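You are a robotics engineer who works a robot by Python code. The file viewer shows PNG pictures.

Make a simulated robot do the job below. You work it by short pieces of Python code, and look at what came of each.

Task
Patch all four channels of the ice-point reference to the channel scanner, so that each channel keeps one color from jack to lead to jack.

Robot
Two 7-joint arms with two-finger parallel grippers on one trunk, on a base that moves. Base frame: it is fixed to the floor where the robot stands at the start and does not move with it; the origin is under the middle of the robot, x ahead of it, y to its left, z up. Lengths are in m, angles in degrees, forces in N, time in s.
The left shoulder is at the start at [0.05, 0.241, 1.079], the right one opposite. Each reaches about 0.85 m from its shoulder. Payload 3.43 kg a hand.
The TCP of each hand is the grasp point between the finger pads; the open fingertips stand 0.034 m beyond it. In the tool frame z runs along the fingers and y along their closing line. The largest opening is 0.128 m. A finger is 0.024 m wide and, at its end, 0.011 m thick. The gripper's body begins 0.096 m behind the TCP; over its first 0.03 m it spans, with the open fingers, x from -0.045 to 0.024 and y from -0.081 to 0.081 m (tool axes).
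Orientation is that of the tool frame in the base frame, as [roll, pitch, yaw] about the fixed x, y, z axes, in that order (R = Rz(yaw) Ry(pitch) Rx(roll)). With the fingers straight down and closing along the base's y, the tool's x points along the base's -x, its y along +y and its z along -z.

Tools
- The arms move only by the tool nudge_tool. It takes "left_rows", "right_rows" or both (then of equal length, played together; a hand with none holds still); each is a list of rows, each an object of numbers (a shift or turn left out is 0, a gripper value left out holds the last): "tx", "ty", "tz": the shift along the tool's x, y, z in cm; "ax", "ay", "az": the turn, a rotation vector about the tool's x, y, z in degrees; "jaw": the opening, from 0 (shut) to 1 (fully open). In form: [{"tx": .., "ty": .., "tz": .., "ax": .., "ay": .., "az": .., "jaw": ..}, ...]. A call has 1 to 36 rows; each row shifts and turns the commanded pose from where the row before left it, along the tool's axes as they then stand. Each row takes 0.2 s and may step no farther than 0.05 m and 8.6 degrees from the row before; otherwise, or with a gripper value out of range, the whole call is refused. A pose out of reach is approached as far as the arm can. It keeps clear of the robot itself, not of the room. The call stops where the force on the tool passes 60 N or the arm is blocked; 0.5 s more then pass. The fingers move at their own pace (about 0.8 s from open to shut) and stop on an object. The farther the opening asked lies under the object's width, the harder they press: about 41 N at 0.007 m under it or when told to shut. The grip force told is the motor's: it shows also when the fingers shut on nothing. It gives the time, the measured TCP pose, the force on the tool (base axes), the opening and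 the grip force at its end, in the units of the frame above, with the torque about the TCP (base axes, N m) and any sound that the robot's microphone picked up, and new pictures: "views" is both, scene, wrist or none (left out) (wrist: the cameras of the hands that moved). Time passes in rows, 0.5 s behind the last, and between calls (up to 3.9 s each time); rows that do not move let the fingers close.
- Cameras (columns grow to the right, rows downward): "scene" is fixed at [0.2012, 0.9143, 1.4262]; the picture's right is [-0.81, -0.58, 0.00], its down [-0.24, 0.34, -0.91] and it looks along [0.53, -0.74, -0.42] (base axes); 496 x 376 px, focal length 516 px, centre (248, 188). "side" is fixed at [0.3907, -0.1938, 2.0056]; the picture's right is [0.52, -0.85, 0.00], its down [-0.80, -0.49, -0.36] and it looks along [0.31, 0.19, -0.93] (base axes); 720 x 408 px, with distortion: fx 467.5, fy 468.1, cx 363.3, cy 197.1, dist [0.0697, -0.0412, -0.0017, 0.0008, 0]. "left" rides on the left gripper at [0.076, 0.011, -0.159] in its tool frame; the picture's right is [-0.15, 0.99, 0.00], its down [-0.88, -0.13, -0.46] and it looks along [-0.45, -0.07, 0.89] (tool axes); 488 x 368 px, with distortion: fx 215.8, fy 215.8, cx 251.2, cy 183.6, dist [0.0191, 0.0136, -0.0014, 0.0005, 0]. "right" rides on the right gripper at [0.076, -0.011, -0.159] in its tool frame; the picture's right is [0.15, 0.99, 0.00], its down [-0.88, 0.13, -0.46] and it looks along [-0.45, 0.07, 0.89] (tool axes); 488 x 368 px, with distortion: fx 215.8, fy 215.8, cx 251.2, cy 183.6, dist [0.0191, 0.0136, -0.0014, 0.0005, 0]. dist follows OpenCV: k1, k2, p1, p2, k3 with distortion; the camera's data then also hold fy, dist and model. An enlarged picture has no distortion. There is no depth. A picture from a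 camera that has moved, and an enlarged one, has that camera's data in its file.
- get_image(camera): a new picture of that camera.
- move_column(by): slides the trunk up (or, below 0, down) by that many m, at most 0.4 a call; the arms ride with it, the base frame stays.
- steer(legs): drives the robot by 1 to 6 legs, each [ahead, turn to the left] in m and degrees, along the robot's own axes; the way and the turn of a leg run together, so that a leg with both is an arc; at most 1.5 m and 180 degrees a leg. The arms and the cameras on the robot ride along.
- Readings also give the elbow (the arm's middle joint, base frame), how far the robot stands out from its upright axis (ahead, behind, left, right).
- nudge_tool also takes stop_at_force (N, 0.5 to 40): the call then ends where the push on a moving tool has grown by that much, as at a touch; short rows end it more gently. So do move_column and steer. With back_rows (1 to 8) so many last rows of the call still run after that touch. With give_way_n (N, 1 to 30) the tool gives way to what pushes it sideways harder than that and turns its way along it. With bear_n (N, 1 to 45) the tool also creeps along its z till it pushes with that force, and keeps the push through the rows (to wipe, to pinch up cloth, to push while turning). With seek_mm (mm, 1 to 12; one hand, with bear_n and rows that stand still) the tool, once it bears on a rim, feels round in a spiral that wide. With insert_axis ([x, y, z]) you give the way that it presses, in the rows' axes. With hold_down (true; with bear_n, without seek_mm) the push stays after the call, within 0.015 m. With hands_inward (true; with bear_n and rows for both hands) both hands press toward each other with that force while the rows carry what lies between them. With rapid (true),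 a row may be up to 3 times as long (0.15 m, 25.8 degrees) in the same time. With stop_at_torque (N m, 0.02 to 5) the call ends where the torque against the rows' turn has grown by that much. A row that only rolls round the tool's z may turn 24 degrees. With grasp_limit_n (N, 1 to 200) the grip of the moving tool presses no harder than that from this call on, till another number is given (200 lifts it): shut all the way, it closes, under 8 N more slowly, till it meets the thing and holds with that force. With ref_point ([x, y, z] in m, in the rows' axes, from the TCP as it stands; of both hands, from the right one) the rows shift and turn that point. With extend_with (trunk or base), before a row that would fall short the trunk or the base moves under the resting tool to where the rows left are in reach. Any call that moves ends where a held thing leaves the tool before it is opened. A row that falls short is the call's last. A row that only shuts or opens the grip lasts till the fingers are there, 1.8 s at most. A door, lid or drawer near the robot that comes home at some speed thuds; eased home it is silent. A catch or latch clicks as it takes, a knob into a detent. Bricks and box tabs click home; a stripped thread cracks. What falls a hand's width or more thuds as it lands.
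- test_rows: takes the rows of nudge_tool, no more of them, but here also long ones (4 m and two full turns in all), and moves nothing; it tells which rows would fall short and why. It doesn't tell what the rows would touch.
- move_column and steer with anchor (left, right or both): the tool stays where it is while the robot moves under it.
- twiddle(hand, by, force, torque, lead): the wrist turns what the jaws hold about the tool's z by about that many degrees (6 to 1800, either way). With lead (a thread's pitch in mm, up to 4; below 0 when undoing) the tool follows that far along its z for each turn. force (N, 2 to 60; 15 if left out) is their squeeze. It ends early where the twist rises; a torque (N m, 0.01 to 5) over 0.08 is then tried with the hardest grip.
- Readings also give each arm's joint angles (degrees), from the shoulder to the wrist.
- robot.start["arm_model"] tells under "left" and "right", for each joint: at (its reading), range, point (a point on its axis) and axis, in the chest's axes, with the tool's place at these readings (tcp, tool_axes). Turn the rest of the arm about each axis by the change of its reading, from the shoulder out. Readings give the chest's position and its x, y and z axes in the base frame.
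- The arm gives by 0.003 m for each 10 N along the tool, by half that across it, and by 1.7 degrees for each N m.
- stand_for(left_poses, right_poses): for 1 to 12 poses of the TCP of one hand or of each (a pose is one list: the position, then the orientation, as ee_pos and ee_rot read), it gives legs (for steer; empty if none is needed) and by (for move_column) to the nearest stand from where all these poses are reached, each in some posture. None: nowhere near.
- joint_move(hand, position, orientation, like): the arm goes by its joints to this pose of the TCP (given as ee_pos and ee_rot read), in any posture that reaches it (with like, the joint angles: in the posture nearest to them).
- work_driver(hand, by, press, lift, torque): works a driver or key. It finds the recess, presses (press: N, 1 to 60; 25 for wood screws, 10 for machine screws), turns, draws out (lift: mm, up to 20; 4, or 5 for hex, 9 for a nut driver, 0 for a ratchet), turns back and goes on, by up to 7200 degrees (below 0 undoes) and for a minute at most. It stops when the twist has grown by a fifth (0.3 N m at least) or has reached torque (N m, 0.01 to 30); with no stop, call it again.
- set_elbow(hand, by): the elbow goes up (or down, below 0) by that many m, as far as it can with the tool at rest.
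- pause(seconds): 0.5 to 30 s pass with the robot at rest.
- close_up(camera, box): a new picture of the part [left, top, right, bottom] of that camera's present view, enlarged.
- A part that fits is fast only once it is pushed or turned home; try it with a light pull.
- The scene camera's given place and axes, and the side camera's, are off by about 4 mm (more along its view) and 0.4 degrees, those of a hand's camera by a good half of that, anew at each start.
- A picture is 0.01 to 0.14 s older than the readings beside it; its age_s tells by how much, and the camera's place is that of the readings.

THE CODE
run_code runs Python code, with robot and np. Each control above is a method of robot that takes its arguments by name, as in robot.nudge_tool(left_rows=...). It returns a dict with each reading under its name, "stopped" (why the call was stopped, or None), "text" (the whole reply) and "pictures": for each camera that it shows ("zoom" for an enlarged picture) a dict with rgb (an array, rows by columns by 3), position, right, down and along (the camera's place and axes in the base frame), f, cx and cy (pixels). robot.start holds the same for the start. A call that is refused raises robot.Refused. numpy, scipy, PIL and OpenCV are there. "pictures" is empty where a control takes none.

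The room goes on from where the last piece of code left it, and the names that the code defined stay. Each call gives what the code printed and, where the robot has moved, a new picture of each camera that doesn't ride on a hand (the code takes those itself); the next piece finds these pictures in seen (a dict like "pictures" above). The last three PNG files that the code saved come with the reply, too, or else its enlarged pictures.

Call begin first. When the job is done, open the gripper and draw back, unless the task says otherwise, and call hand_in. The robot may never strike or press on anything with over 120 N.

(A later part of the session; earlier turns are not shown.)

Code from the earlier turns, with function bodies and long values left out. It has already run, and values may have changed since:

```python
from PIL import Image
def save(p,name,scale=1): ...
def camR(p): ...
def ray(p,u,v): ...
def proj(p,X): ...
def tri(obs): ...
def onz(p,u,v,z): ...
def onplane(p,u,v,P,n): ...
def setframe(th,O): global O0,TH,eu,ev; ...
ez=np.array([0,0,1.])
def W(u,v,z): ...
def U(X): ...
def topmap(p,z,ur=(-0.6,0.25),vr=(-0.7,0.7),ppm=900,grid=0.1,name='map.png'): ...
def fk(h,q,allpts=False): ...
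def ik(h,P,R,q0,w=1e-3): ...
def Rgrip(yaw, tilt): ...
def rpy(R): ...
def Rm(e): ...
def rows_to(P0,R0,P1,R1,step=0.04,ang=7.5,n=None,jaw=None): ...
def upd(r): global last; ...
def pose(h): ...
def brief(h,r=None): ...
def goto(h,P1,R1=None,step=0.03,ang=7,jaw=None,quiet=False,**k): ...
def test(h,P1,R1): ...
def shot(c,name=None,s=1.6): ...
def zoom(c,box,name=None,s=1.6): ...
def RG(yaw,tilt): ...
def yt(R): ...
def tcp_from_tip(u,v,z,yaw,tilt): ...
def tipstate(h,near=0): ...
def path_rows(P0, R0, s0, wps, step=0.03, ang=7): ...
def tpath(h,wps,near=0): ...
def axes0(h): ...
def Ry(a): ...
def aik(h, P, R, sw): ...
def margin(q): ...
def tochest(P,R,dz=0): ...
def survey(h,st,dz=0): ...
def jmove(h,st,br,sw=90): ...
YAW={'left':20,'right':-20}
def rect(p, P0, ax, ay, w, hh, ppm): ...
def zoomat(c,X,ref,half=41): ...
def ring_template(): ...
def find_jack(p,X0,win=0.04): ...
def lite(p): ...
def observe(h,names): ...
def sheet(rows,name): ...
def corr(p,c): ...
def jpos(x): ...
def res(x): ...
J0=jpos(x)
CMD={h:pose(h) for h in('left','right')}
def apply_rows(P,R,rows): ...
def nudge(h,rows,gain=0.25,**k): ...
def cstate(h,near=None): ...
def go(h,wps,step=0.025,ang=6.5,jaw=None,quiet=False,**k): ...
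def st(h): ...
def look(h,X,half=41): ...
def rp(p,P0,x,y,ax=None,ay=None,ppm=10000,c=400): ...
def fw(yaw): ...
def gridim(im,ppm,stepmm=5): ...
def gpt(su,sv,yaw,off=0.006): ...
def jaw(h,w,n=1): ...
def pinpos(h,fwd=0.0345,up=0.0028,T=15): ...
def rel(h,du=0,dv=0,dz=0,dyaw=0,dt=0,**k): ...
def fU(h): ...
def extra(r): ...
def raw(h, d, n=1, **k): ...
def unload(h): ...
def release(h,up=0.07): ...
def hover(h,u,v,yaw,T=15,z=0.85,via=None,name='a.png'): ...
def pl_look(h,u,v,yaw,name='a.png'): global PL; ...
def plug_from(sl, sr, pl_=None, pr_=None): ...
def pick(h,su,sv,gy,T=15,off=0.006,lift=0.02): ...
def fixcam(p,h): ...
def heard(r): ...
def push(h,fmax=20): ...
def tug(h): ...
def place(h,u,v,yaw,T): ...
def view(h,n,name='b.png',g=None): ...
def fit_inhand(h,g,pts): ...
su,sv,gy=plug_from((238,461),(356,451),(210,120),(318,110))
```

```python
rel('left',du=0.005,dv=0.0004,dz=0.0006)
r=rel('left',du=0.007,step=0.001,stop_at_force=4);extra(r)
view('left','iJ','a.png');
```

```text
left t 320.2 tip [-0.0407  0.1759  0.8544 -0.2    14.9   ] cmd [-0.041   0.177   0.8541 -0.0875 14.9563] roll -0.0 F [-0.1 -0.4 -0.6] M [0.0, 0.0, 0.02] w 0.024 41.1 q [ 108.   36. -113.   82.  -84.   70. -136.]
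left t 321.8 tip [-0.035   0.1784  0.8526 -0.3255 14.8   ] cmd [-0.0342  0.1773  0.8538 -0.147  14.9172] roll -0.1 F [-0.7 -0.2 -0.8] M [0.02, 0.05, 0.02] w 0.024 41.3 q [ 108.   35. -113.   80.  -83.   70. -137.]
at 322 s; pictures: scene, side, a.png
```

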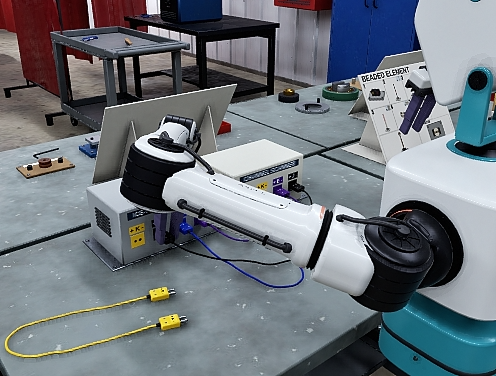

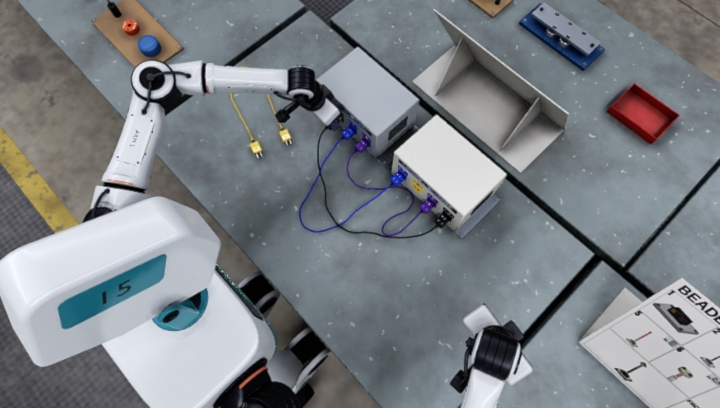

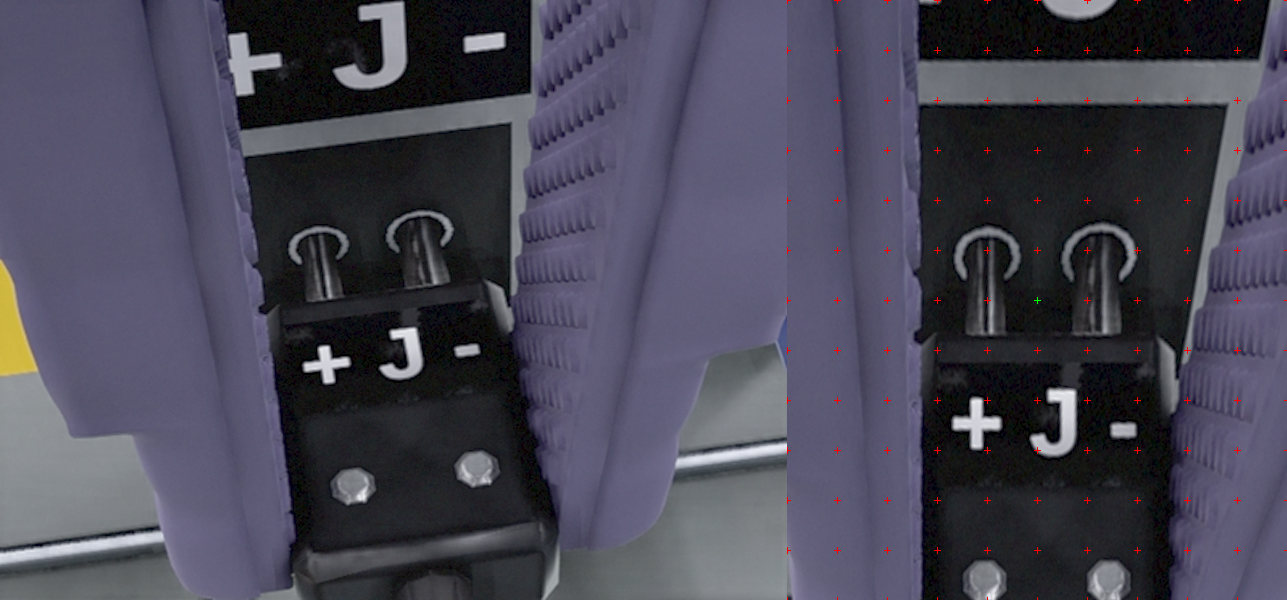

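```python
if push('left'):
    unload('left');tug('left');release('left')
    go('left',[(-0.15,0.22,0.98,0,15),(-0.2,0.25,1.04,0,20)])
    r=jmove('left',(-0.2,0.27,1.04,-60,20),(0,0),100);CMD['left']=pose('left');YAW['left']=-60
    tpath('left',[(-0.14,0.265,0.89,-103,15),(-0.14,0.265,0.803,-103,15),(-0.14,0.265,0.86,-103,15),(-0.08,0.23,0.86,0,15),(-0.025,0.23,0.853,0,15)],near=-60)
    tpath('left',[(-0.225,0.295,0.89,-103,15),(-0.225,0.295,0.803,-103,15),(-0.225,0.295,0.86,-103,15),(-0.24,0.1,0.88,-80,15),(-0.18,-0.08,0.89,-30,15),(-0.08,-0.124,0.88,0,15),(-0.02,-0.124,0.853,0,15)],near=-60)
```

```text
0 [-0.0324  0.1771  0.8536] [-5.2  0.2  1. ] [] 
1 [-0.0306  0.1782  0.8543] [-2.8 -0.  -0.6] [] 
2 [-0.0291  0.1768  0.8523] [-3.6 -0.8  0.2] [] 
3 [-0.03    0.1778  0.853 ] [-6.1  0.4  1.4] [] 
4 [-0.0269  0.1786  0.853 ] [-9.8 -0.1  1.1] [] 
5 [-0.0282  0.1776  0.8541] [-10.9  -0.4  -0.6] [] 
6 [-0.0241  0.1765  0.8536] [-8.7 -0.6 -1.4] ['heard: snap'] 
7 [-0.0231  0.1774  0.854 ] [-11.1   0.4   0.3] [] 
8 [-0.0231  0.1775  0.854 ] [-14.7   1.8  -0.3] [] 
9 [-0.0232  0.1773  0.8541] [-22.2   1.7   3.3] [] 
unloaded 4 [-1.038  -0.3777 -1.6   ] [-0.0229  0.1775  0.8536 -0.3    14.8   ]
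tug [ 5.9 -2.6 -3.1] moved mm 0.0100396221375601
unloaded 2 [ 2.16   -1.9117 -2.3   ] [-0.0229  0.1775  0.8536 -0.3255 14.8   ]
left t 334.8 tip [-0.023   0.1797  0.8539  0.1745 14.8   ] cmd [-0.023   0.1797  0.8539  0.1745 14.8   ] roll -0.1 F [-1.5  1.   0.5] M [0.0, 0.02, -0.01] w 0.0343 0.0 q [ 108.   33. -113.   76.  -82.   70. -139.]
left t 336.5 tip [-0.0361  0.1789  0.8836  0.1745 14.8   ] cmd [-0.0353  0.1795  0.8839  0.1745 14.8   ] roll -0.1 F [ 0.  -0.5  0. ] M [-0.01, 0.0, -0.01] w 0.0343 0.1 q [ 111.   35. -112.   79.  -81.   73. -138.]
left t 337.7 tip [-0.065   0.1795  0.9238  0.1745 14.8   ] cmd [-0.0652  0.1795  0.9238  0.1745 14.8   ] roll -0.1 F [-0.2 -0.1 -0.7] M [0.0, -0.01, -0.02] w 0.0343 0.0 q [ 116.   38. -110.   86.  -80.   77. -135.]
left t 340.0 tip [-0.2006  0.2451  1.0402 -0.4342 20.0001] cmd [-0.2001  0.2488  1.04   -0.1086 19.9999] roll -0.1 F [ 0.8  1.2 -0.1] M [0.0, -0.02, 0.01] w 0.0343 0.0 q [ 138.   62. -105.  113.  -75.   93. -131.]
aim [ 156.   61. -137.   97.  129.  -85.  -34.] 10.238762320602689
left t 345.3 P [0.7706 0.3712 1.0703] U [-0.2067  0.2797  1.0703] rpy [-179.8, 20.2, 105.3] F [-1.0, -0.3, -0.7] M [-0.03, -0.03, -0.01] w 0.0343 0.1 q [150.1, 63.7, -128.3, 96.2, 126.3, -88.0, -31.5] 
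left [2, 3, 4, 7, 8] every row is in reach
left [2, 3, 4, 5, 7, 8, 9] every row is in reach
at 345 s; pictures: scene, side
```

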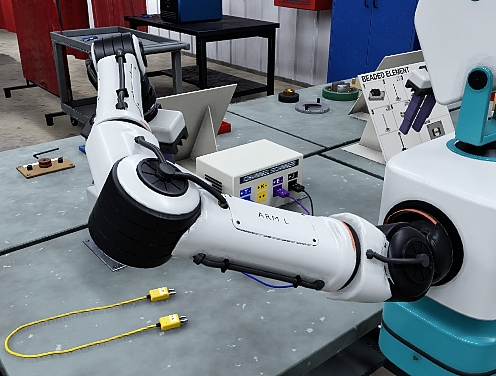

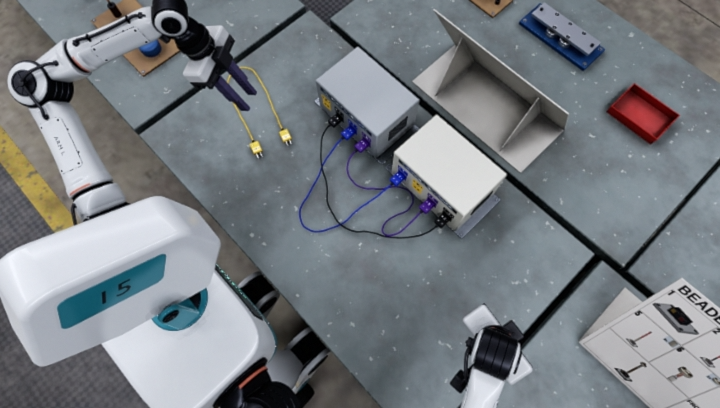

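```python
hover('left',-0.141,0.266,-104);
```

```text
left t 347.6 tip [  -0.1387    0.2679    0.85   -104.1234   14.8004] cmd [  -0.1404    0.2665    0.85   -104.0307   14.9501] roll 0.3 F [ 0.8 -0.5  0. ] M [0.01, -0.04, -0.03] w 0.0512 0.1 q [ 114.   52. -122.   80.  122.  -78.  -85.]
at 348 s; pictures: scene, side, a.png
```

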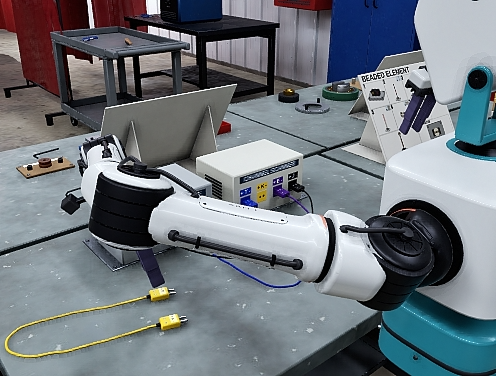

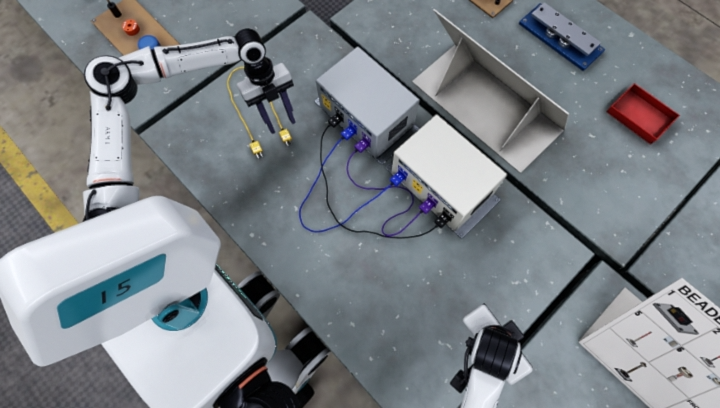

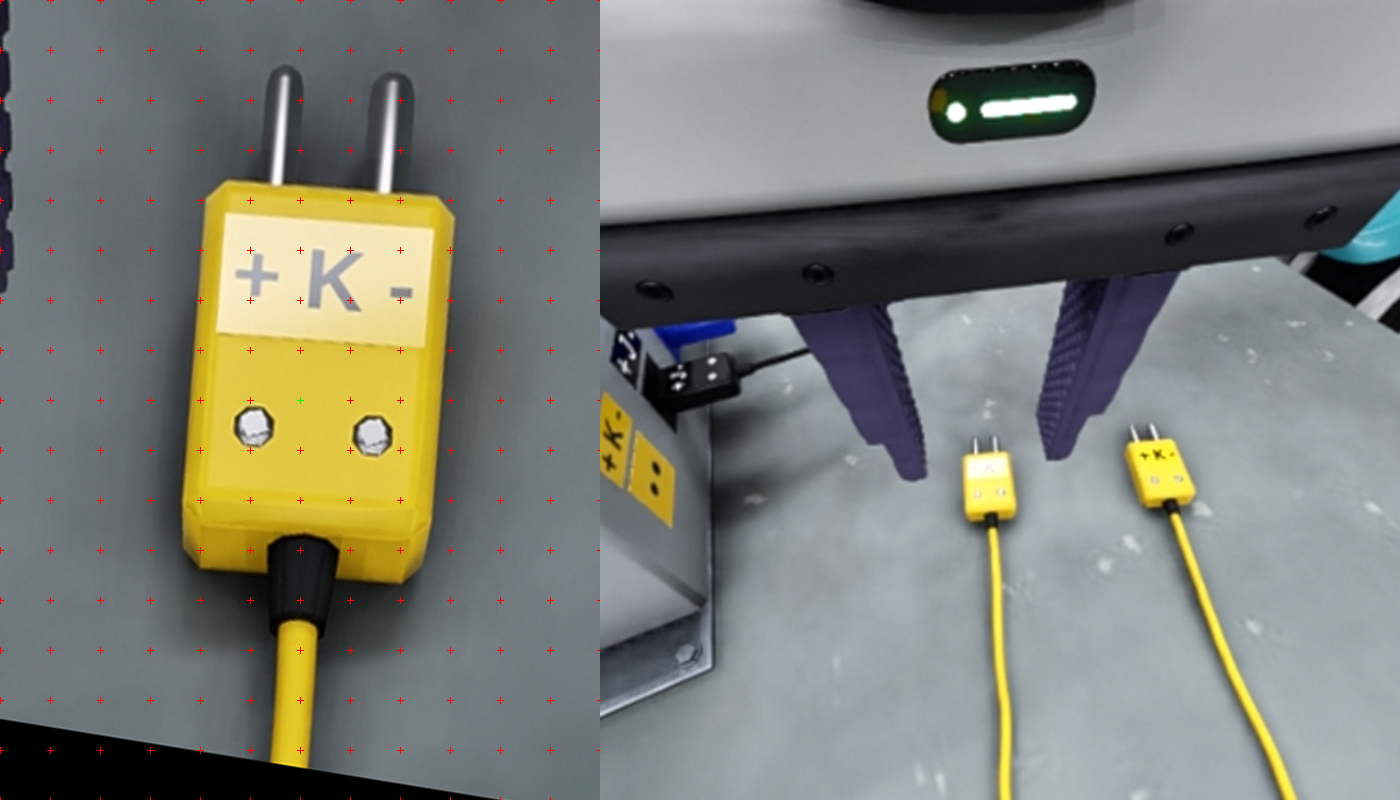

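```python
su,sv,gy=plug_from((254,426),(372,435),(285,84),(393,91))
pick('left',su,sv,gy,lift=0.045)
go('left',[(-0.115,0.255,0.86,-70,15),(-0.085,0.24,0.86,-25,15),(-0.068,0.2312,0.8535,0,15)],step=0.012,ang=5)
shot('left','b.png',1.6)
go('left',[(-0.046,0.2312,0.8538,0,15)],step=0.008,stop_at_force=5)
view('left','iK','a.png');
```

```text
angles -4.361572645020596 -4.33483048790901
screws [-0.1415  0.2693  0.8134] yaw -108.34374454027954 spacing 118.3427226321923
!! stopped in row 12 (left hand): the force on the tool changed by as much as was asked; the commanded pose now lies on the row's line, as far along as the tool got []
left t 352.6 tip [  -0.1429    0.2643    0.8033 -108.4      15.2   ] cmd [  -0.1429    0.2644    0.8033 -108.3662   15.08  ] roll 0.0 F [-0.1 -0.1 -0.3] M [0.04, 0.01, 0.01] w 0.0512 0.1 q [ 109.   51. -124.   80.  122.  -74.  -90.]
left t 354.1 tip [  -0.1417    0.2642    0.805  -108.4      15.2   ] cmd [  -0.1424    0.2643    0.8044 -108.3797   15.128 ] roll 0.0 F [ 0.3 -0.2  0.6] M [-0.02, 0.02, 0.04] w 0.0241 41.1 q [ 110.   51. -124.   80.  122.  -74.  -90.]
left t 355.7 tip [  -0.1439    0.2647    0.8484 -108.4      15.2   ] cmd [  -0.1428    0.2644    0.8491 -108.3848   15.146 ] roll 0.0 F [0.1 0.5 0.2] M [-0.02, -0.03, 0.0] w 0.0241 41.0 q [ 113.   51. -121.   80.  122.  -80.  -88.]
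left t 360.6 tip [-0.0662  0.2313  0.8515  0.0259 15.    ] cmd [-0.0675  0.2312  0.853   0.0065 15.    ] roll 0.1 F [-0.3  0.8  0.5] M [0.01, -0.02, -0.02] w 0.024 41.0 q [ 117.   44. -124.   90.   99.  -65.   42.]
left t 361.9 tip [-0.0476  0.231   0.8526  0.0257 14.9   ] cmd [-0.0464  0.2312  0.8535  0.0064 14.975 ] roll 0.1 F [-0.9  0.1  0. ] M [0.0, 0.0, -0.01] w 0.024 41.7 q [ 116.   40. -124.   84.  102.  -65.   38.]
at 362 s; pictures: scene, side, b.png, a.png
```

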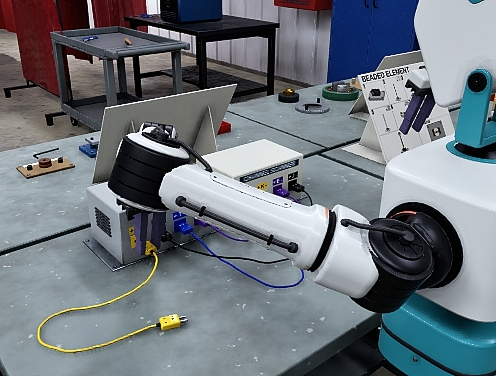

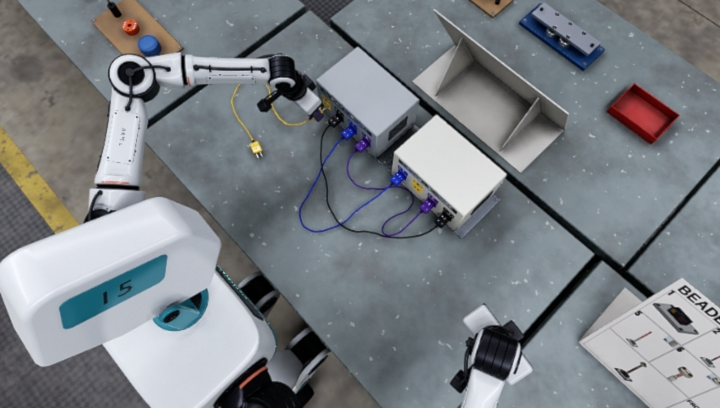

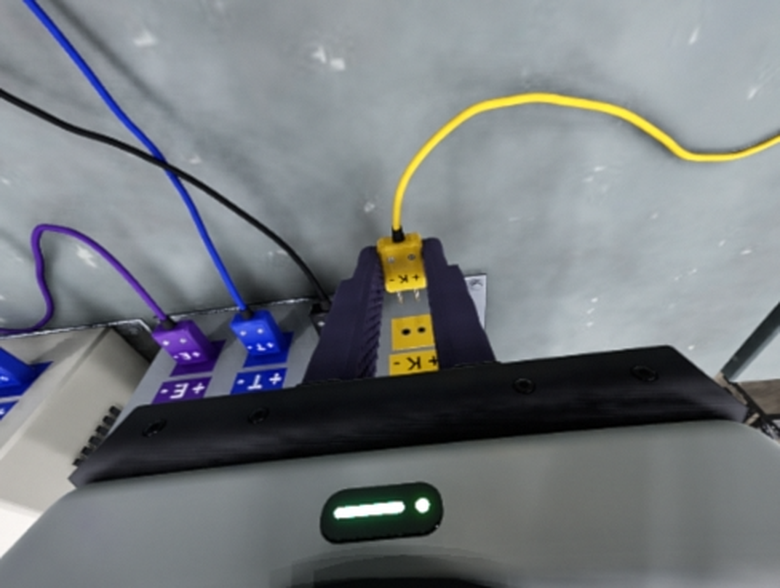

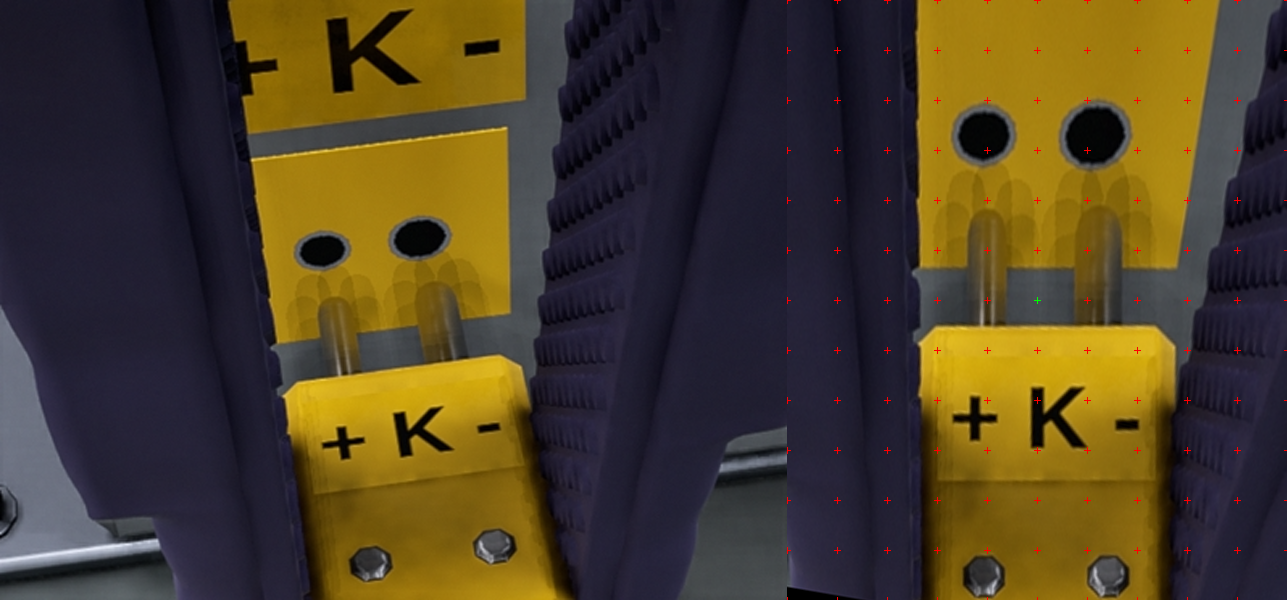

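```python
rel('left',du=0.005,dv=0.0003,dz=0.0006)
r=rel('left',du=0.007,step=0.001,stop_at_force=4);extra(r)
view('left','iK','a.png');
```

```text
left t 362.5 tip [-0.0417  0.2324  0.8537 -0.0741 15.    ] cmd [-0.0415  0.2317  0.854  -0.0137 14.9813] roll 0.1 F [ 0.   0.  -0.3] M [0.02, -0.02, 0.0] w 0.024 40.8 q [ 115.   40. -123.   82.  102.  -65.   37.]
left t 364.2 tip [-0.0339  0.2307  0.853  -0.0489 14.8002] cmd [-0.0343  0.2314  0.8538 -0.0224 14.936 ] roll 0.2 F [-0.2 -0.5 -2.8] M [0.02, 0.15, -0.04] w 0.024 40.3 q [ 114.   38. -123.   80.  103.  -65.   36.]
at 364 s; pictures: scene, side, a.png
```

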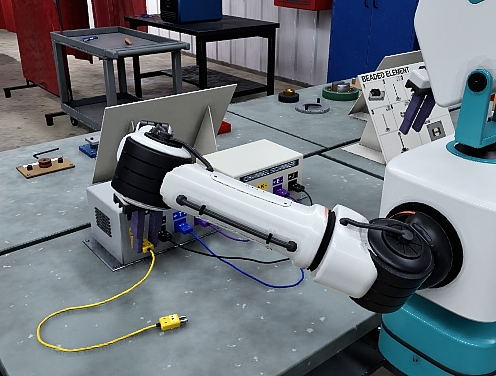

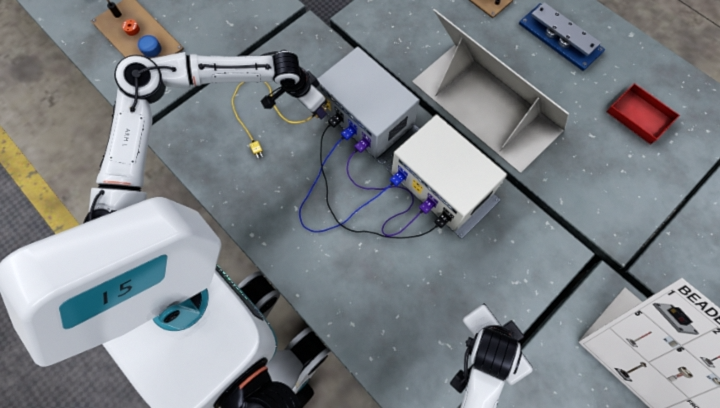

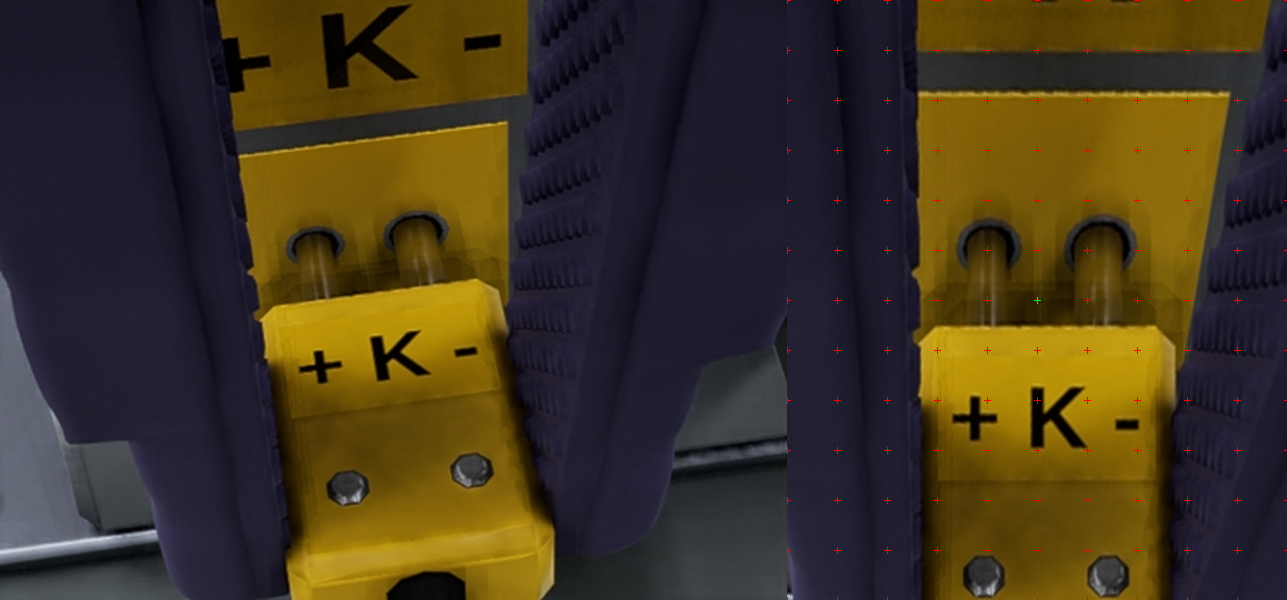

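```python
if push('left'):
    unload('left');tug('left');release('left')
    hover('left',-0.226,0.294,-104,via=[(-0.15,0.27,0.93,-50,15)]);
```

```text
0 [-0.0333  0.2313  0.8527] [-3.  -0.2 -3.3] [] 
1 [-0.0319  0.2298  0.8517] [-2.6 -0.5 -0.4] [] 
2 [-0.0295  0.2314  0.8529] [-2.5 -0.6 -0.7] [] 
3 [-0.0285  0.2307  0.8531] [-4.8 -0.9  0.7] [] 
4 [-0.0283  0.231   0.8523] [-7.3 -0.1  0.8] [] 
5 [-0.0269  0.2301  0.8532] [-10.    1.5   1.8] [] 
6 [-0.0223  0.231   0.8537] [-9.4 -0.  -0.4] ['heard: snap'] 
7 [-0.0224  0.2313  0.8537] [-9.6  0.7  0.9] [] 
8 [-0.0223  0.2313  0.8538] [-14.3   1.   -0.2] [] 
9 [-0.0223  0.2313  0.8539] [-18.    1.    1.4] [] 
10 [-0.0223  0.2313  0.8541] [-26.1   1.3   1.6] [] 
unloaded 3 [-1.89    1.6727 -2.1   ] [-0.0223  0.2312  0.8536  0.0766 14.8004]
tug [ 2.8  1.  -3.2] moved mm -0.007429499949689056
unloaded 2 [-2.439   1.0105 -1.3   ] [-0.0223  0.2312  0.8535  0.0766 14.8004]
left t 378.7 tip [-0.022   0.231   0.8537  0.0771 14.9004] cmd [-0.022   0.231   0.8537  0.0771 14.9004] roll 0.3 F [ 0.2 -0.5  0.6] M [-0.02, -0.04, -0.02] w 0.034 0.0 q [ 113.   37. -122.   76.  104.  -65.   34.]
left t 380.4 tip [-0.0326  0.2296  0.8829 -0.0776 15.0004] cmd [-0.0337  0.2306  0.8835  0.0385 14.9253] roll -0.3 F [ 0.1 -0.4  0.3] M [-0.01, -0.04, 0.0] w 0.034 0.0 q [ 116.   38. -121.   78.  104.  -69.   35.]
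left t 381.4 tip [-0.0639  0.2305  0.9227 -0.0782 15.1004] cmd [-0.0637  0.2306  0.9233  0.0094 14.969 ] roll -0.3 F [ 0.2  0.1 -0.2] M [-0.02, -0.04, 0.0] w 0.034 0.0 q [ 123.   42. -122.   86.  106.  -72.   37.]
left t 385.8 tip [  -0.2275    0.2964    0.8496 -104.1      15.2   ] cmd [  -0.2264    0.2946    0.8499 -104.025    15.05  ] roll 0.0 F [-0.   0.8  0.2] M [0.01, -0.02, 0.02] w 0.0511 0.1 q [ 116.   71. -116.  100.  113.  -84.  -78.]
at 386 s; pictures: scene, side, a.png
```

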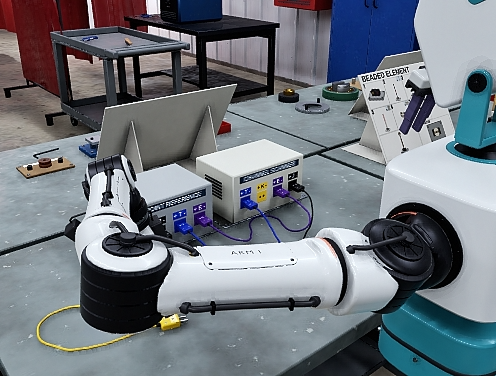

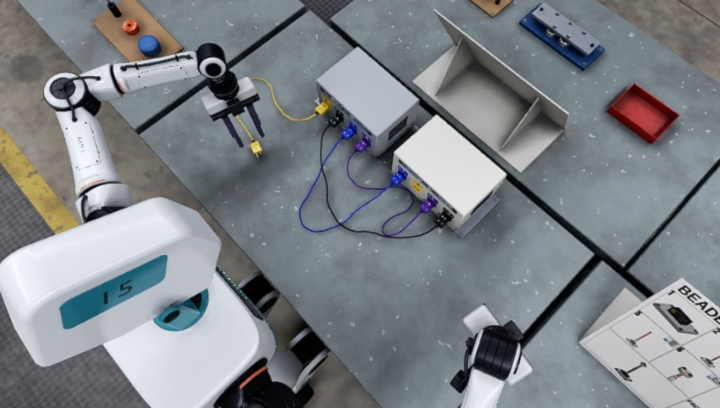

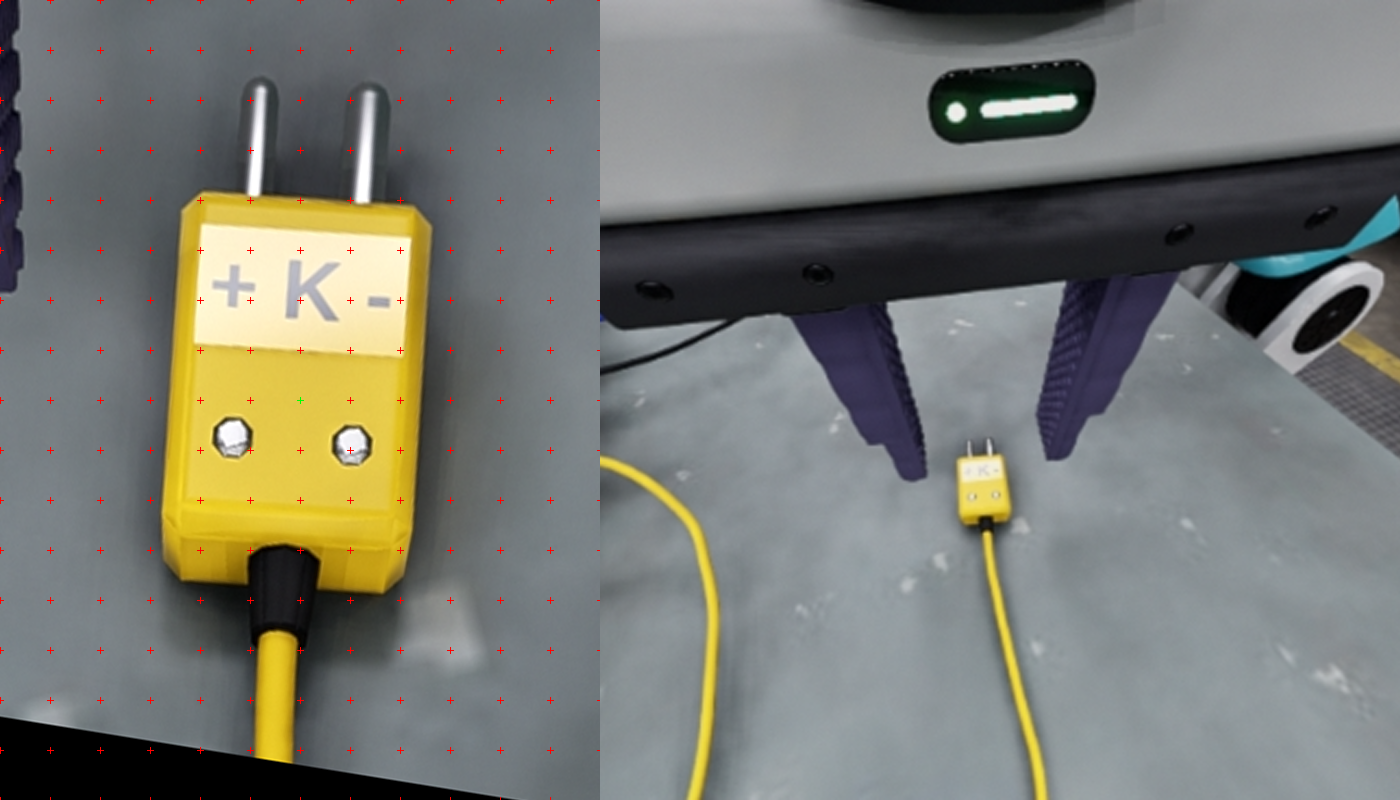

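```python
su,sv,gy=plug_from((232,437),(351,445),(260,95),(368,101))
pick('left',su,sv,gy,lift=0.05)
go('left',[(-0.24,0.14,0.875,-90,15),(-0.21,-0.02,0.885,-55,15),(-0.125,-0.115,0.885,-12,15),(-0.072,-0.1225,0.875,0,15)],step=0.015,ang=5)
shot('left','b.png',1.6)
go('left',[(-0.066,-0.1225,0.8535,0,15),(-0.047,-0.1225,0.8535,0,15)],step=0.008,stop_at_force=5)
view('left','sK','a.png');
```

```text
angles -3.846030090047376 -3.753092411779063
screws [-0.2242  0.2978  0.8134] yaw -107.78407163786851 spacing 119.26860441876563
!! stopped in row 11 (left hand): the force on the tool changed by as much as was asked; the commanded pose now lies on the row's line, as far along as the tool got []
left t 390.5 tip [  -0.2259    0.2918    0.803  -107.6      15.2   ] cmd [  -0.2259    0.2919    0.803  -107.7104   15.08  ] roll 0.0 F [-0.7  0.3  0. ] M [0.01, 0.0, 0.04] w 0.0511 0.1 q [ 111.   69. -119.  100.  111.  -77.  -83.]
left t 391.9 tip [  -0.226     0.294     0.8051 -108.1264   15.3   ] cmd [  -0.226     0.2928    0.8042 -107.7715   15.1479] roll -0.1 F [0.3 0.4 0.6] M [0.03, 0.02, -0.02] w 0.0244 40.9 q [ 111.   69. -119.   99.  111.  -78.  -84.]
left t 393.7 tip [  -0.2259    0.2938    0.8536 -108.1264   15.3   ] cmd [  -0.2259    0.293     0.854  -107.8602   15.1859] roll -0.1 F [ 0.1  0.  -0.2] M [0.05, -0.01, 0.01] w 0.0244 40.6 q [ 115.   70. -115.   99.  113.  -85.  -82.]
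left t 401.2 tip [-0.0732 -0.1234  0.874  -0.2482 15.0002] cmd [-0.0723 -0.1227  0.8747 -0.0621 15.0001] roll 0.2 F [-0.1  0.4 -1.4] M [0.0, -0.02, -0.02] w 0.0243 40.8 q [ 114.  -12. -120.   56.  117.  -70.   60.]
left t 403.2 tip [-0.0464 -0.1237  0.8526  0.2259 15.    ] cmd [-0.0469 -0.1228  0.8533  0.0565 15.    ] roll 0.1 F [ 0.5 -0.3  0.4] M [0.02, -0.01, -0.01] w 0.0243 41.4 q [ 107.  -14. -119.   46.  113.  -71.   56.]
at 403 s; pictures: scene, side, b.png, a.png
```

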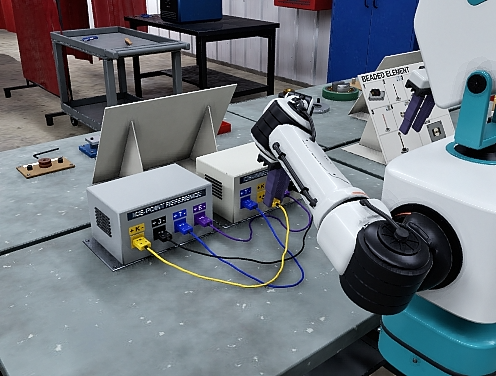

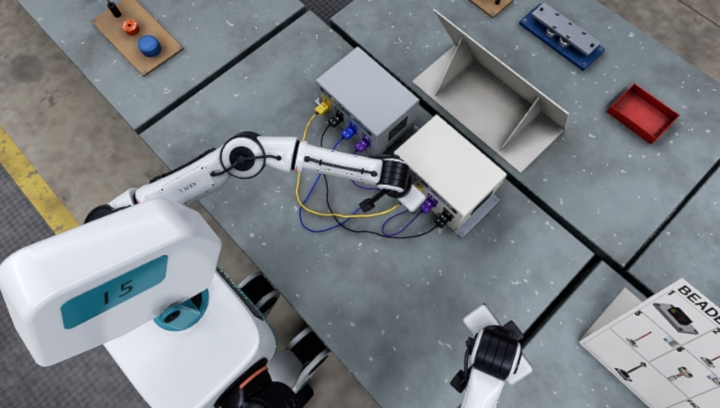

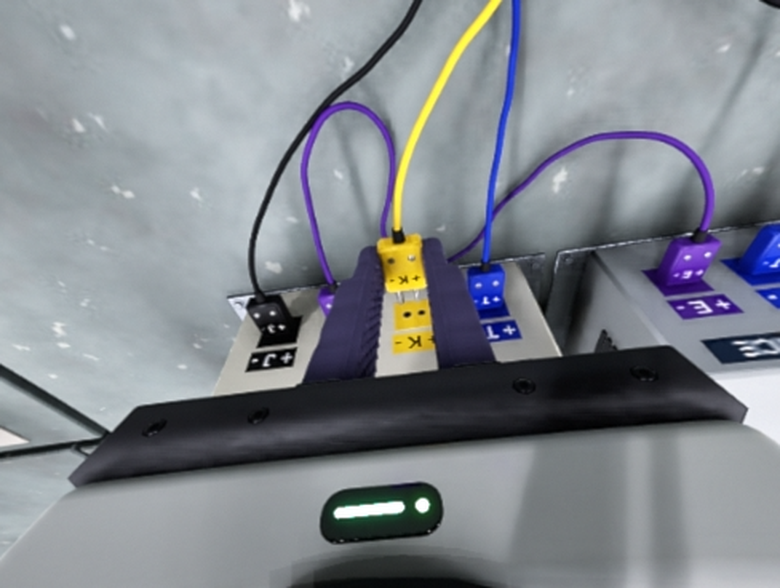

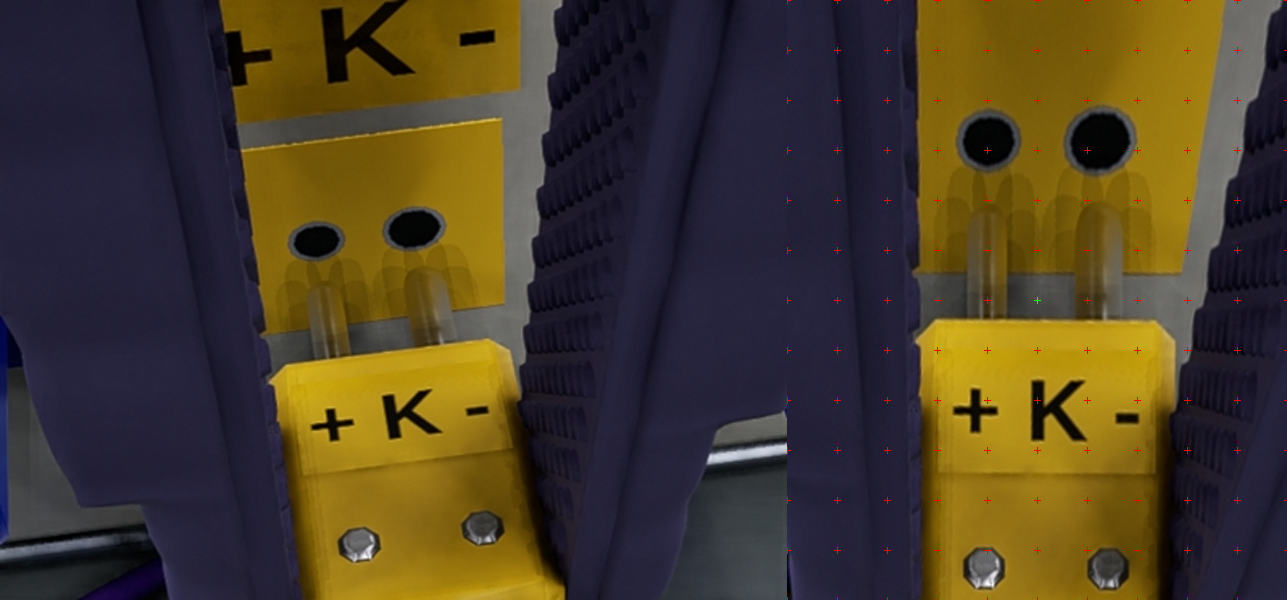

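```python
rel('left',du=0.004,dv=-0.0001,dz=0.0002)
r=rel('left',du=0.007,step=0.001,stop_at_force=4);extra(r)
view('left','sK','a.png');
```

```text
left t 403.8 tip [-0.0421 -0.1224  0.8527  0.2261 15.1   ] cmd [-0.0427 -0.1228  0.8533  0.0988 15.025 ] roll 0.1 F [ 0.3 -0.3  0.4] M [0.0, -0.03, -0.03] w 0.0243 40.4 q [ 107.  -15. -119.   44.  113.  -72.   55.]
!! stopped in row 7 (left hand): the force on the tool changed by as much as was asked; the commanded pose now lies on the row's line, as far along as the tool got []
left t 405.9 tip [-0.0375 -0.1235  0.852   0.2261 15.1   ] cmd [-0.0375 -0.1235  0.852   0.1497 15.055 ] roll 0.1 F [-0.2  0.1  1.2] M [0.0, -0.05, 0.01] w 0.0243 41.0 q [ 106.  -16. -119.   41.  113.  -72.   53.]
  > ["stopped in row 7 (left hand): the force on the tool changed by as much as was asked; the commanded pose now lies on the row's line, as far along as the tool got"]
at 406 s; pictures: scene, side, a.png
```

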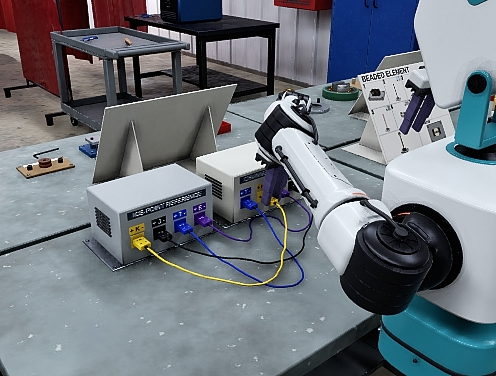

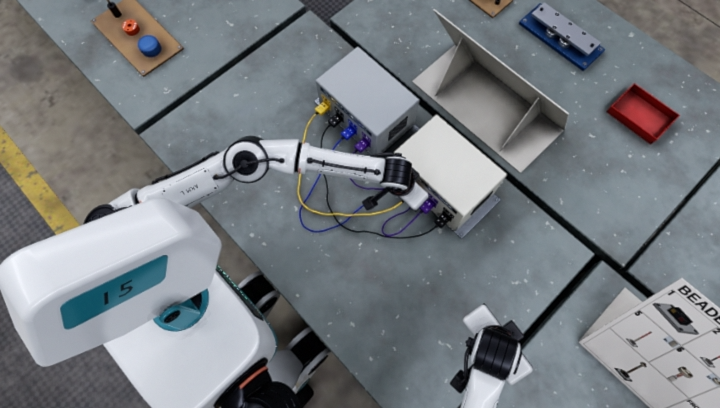

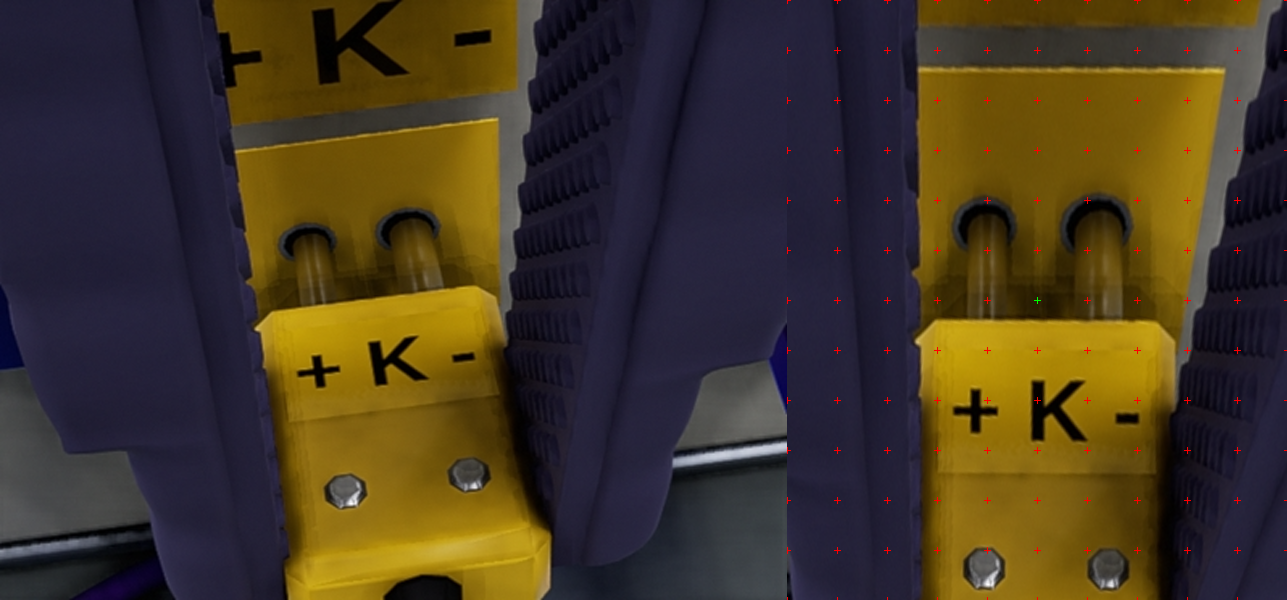

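```python
rel('left',du=0.0005,dv=0.0003,dz=0.0006)
ok=push('left')
view('left','sK','a.png');
if ok:
    unload('left');tug('left');release('left')
```

```text
left t 406.3 tip [-0.0371 -0.1229  0.8522  0.2261 15.1   ] cmd [-0.0371 -0.1231  0.8525  0.1688 15.0662] roll 0.1 F [-0.6  0.8  0.7] M [0.0, 0.0, 0.0] w 0.0243 40.8 q [ 106.  -16. -119.   41.  113.  -72.   53.]
0 [-0.0352 -0.1221  0.8526] [-2.3  0.1  3.4] [] 
1 [-0.0348 -0.1226  0.8533] [-3.2  1.7  1.2] [] 
2 [-0.0332 -0.1222  0.8532] [-3.5  0.9 -0.6] [] 
3 [-0.0308 -0.1232  0.8519] [-5.2  0.4  2.5] [] 
4 [-0.0292 -0.1221  0.8531] [-7.9  0.6  1.8] [] 
5 [-0.029  -0.1221  0.8532] [-8.5  0.9  3.4] [] 
6 [-0.0279 -0.1231  0.8534] [-11.5   2.   -0.1] [] 
7 [-0.0253 -0.123   0.8524] [-8.8  0.1  1.4] [] 
8 [-0.0241 -0.1226  0.8537] [-11.2   2.5  -0.8] ['heard: snap'] 
9 [-0.0241 -0.1226  0.8537] [-11.7   2.1   0.8] [] 
10 [-0.0241 -0.1227  0.8538] [-15.1   3.1   0.5] [] 
11 [-0.0241 -0.1227  0.8538] [-13.8   3.6   1.2] [] 
12 [-0.0241 -0.1227  0.8538] [-14.6   1.9   2. ] [] 
13 [-0.0241 -0.1227  0.8538] [-13.6   2.8   1. ] [] 
unloaded 2 [-1.7238 -1.6966 -2.1   ] [-0.024  -0.1227  0.8534  0.0255 14.8   ]
tug [ 2.6 -3.7 -3. ] moved mm -0.6842982947628875
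unloaded 2 [-1.9227 -1.3354 -0.7   ] [-0.0247 -0.1228  0.8529  0.1257 14.9   ]
left t 422.0 tip [-0.0244 -0.1227  0.8539  0.2259 15.    ] cmd [-0.0244 -0.1227  0.8539  0.2259 15.    ] roll 0.1 F [ 0.1 -0.2 -1.1] M [0.0, -0.03, -0.01] w 0.0341 0.1 q [ 95. -16. -92.  33.  84. -82.  50.]
left t 424.0 tip [-0.0359 -0.1214  0.8845  0.1259 15.    ] cmd [-0.0363 -0.1223  0.884   0.2009 15.0001] roll 0.1 F [ 0.4 -0.2 -0.2] M [0.02, 0.0, 0.01] w 0.0341 0.2 q [ 98. -14. -90.  39.  85. -86.  53.]
left t 425.1 tip [-0.0662 -0.1218  0.9242  0.1518 15.0002] cmd [-0.0663 -0.1222  0.924   0.1886 15.0001] roll 0.2 F [ 0.1  0.7 -0.9] M [0.03, 0.06, 0.03] w 0.0341 0.1 q [102.  -9. -88.  51.  86. -90.  60.]
at 425 s; pictures: scene, side, a.png
```

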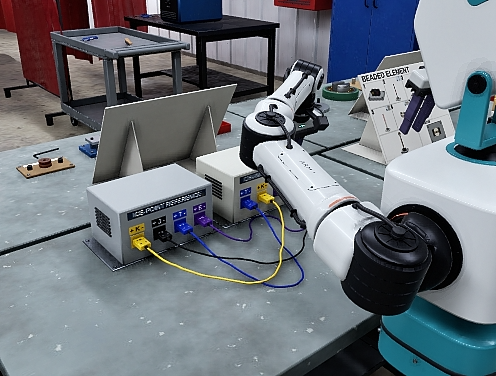

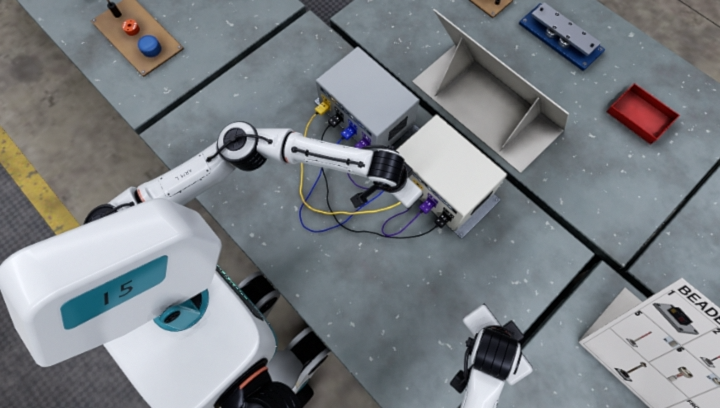

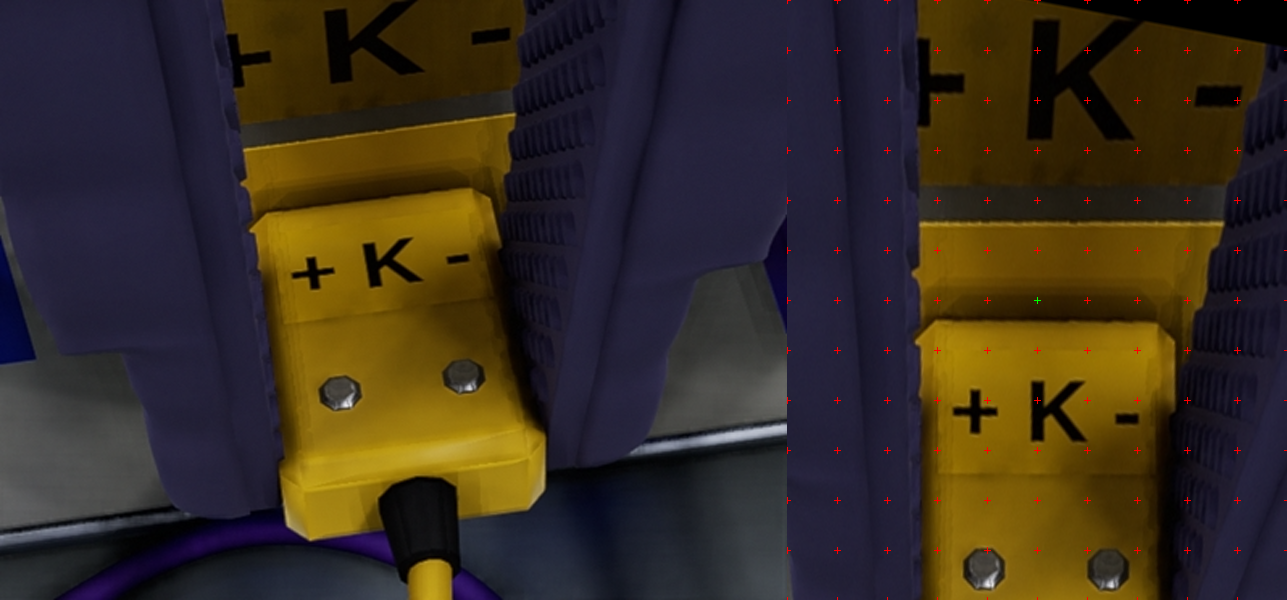

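```python
go('left',[(-0.08,-0.12,0.96,0,15)],quiet=True)
go('left',[(-0.07,-0.12,0.955,0,15)],jaw=1.0)
def strip(h,ns):
    out=[]
    for n in ns:
        z=look(h,J0[n]-0.015*eu,41);im=rect(z,J0[n]-0.015*eu+0.0065*ez,-ev,eu,0.04,0.065,8000)
        out.append(gridim((255*(im/255.)**0.7).astype(np.uint8),8000))
    return np.hstack(out)
s1=strip('left',['sT','sK','sE','sJ'])
go('left',[(-0.07,0.15,0.955,0,15)])
s2=strip('left',['iK','iJ','iT','iE'])
Image.fromarray(np.vstack([s2,s1])).save('a.png')
go('left',[(-0.17,0.22,1.0,0,15),(-0.25,0.3,1.05,0,15)])
jaw('right',1.0)
zoom('side',[305,85,465,245],'b.png',2)
```

```text
left t 427.3 tip [-0.0712 -0.1203  0.9527  0.0257 14.9   ] cmd [-0.0703 -0.1201  0.9544  0.0064 14.975 ] roll 0.1 F [-0.5 -0.6  0.7] M [0.01, -0.02, -0.01] w 0.1282 0.1 q [104. -10. -85.  49.  86. -94.  59.]
left t 430.0 tip [-0.0681  0.1492  0.9569 -0.1261 15.1   ] cmd [-0.0695  0.1498  0.9555 -0.0315 15.025 ] roll -0.1 F [ 0.2 -0.7  1.2] M [-0.01, 0.02, -0.02] w 0.1282 0.0 q [103.  36. -84.  84.  88. -95.  48.]
left t 432.6 tip [-0.2495  0.2997  1.048  -0.1262 15.2   ] cmd [-0.2499  0.2999  1.0495 -0.0315 15.05  ] roll -0.1 F [ 0.  -0.5  0.1] M [0.01, 0.01, -0.01] w 0.1282 0.1 q [ 117.   70.  -75.  112.  105. -113.   45.]
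at 434 s; pictures: scene, side, a.png, b.png
```

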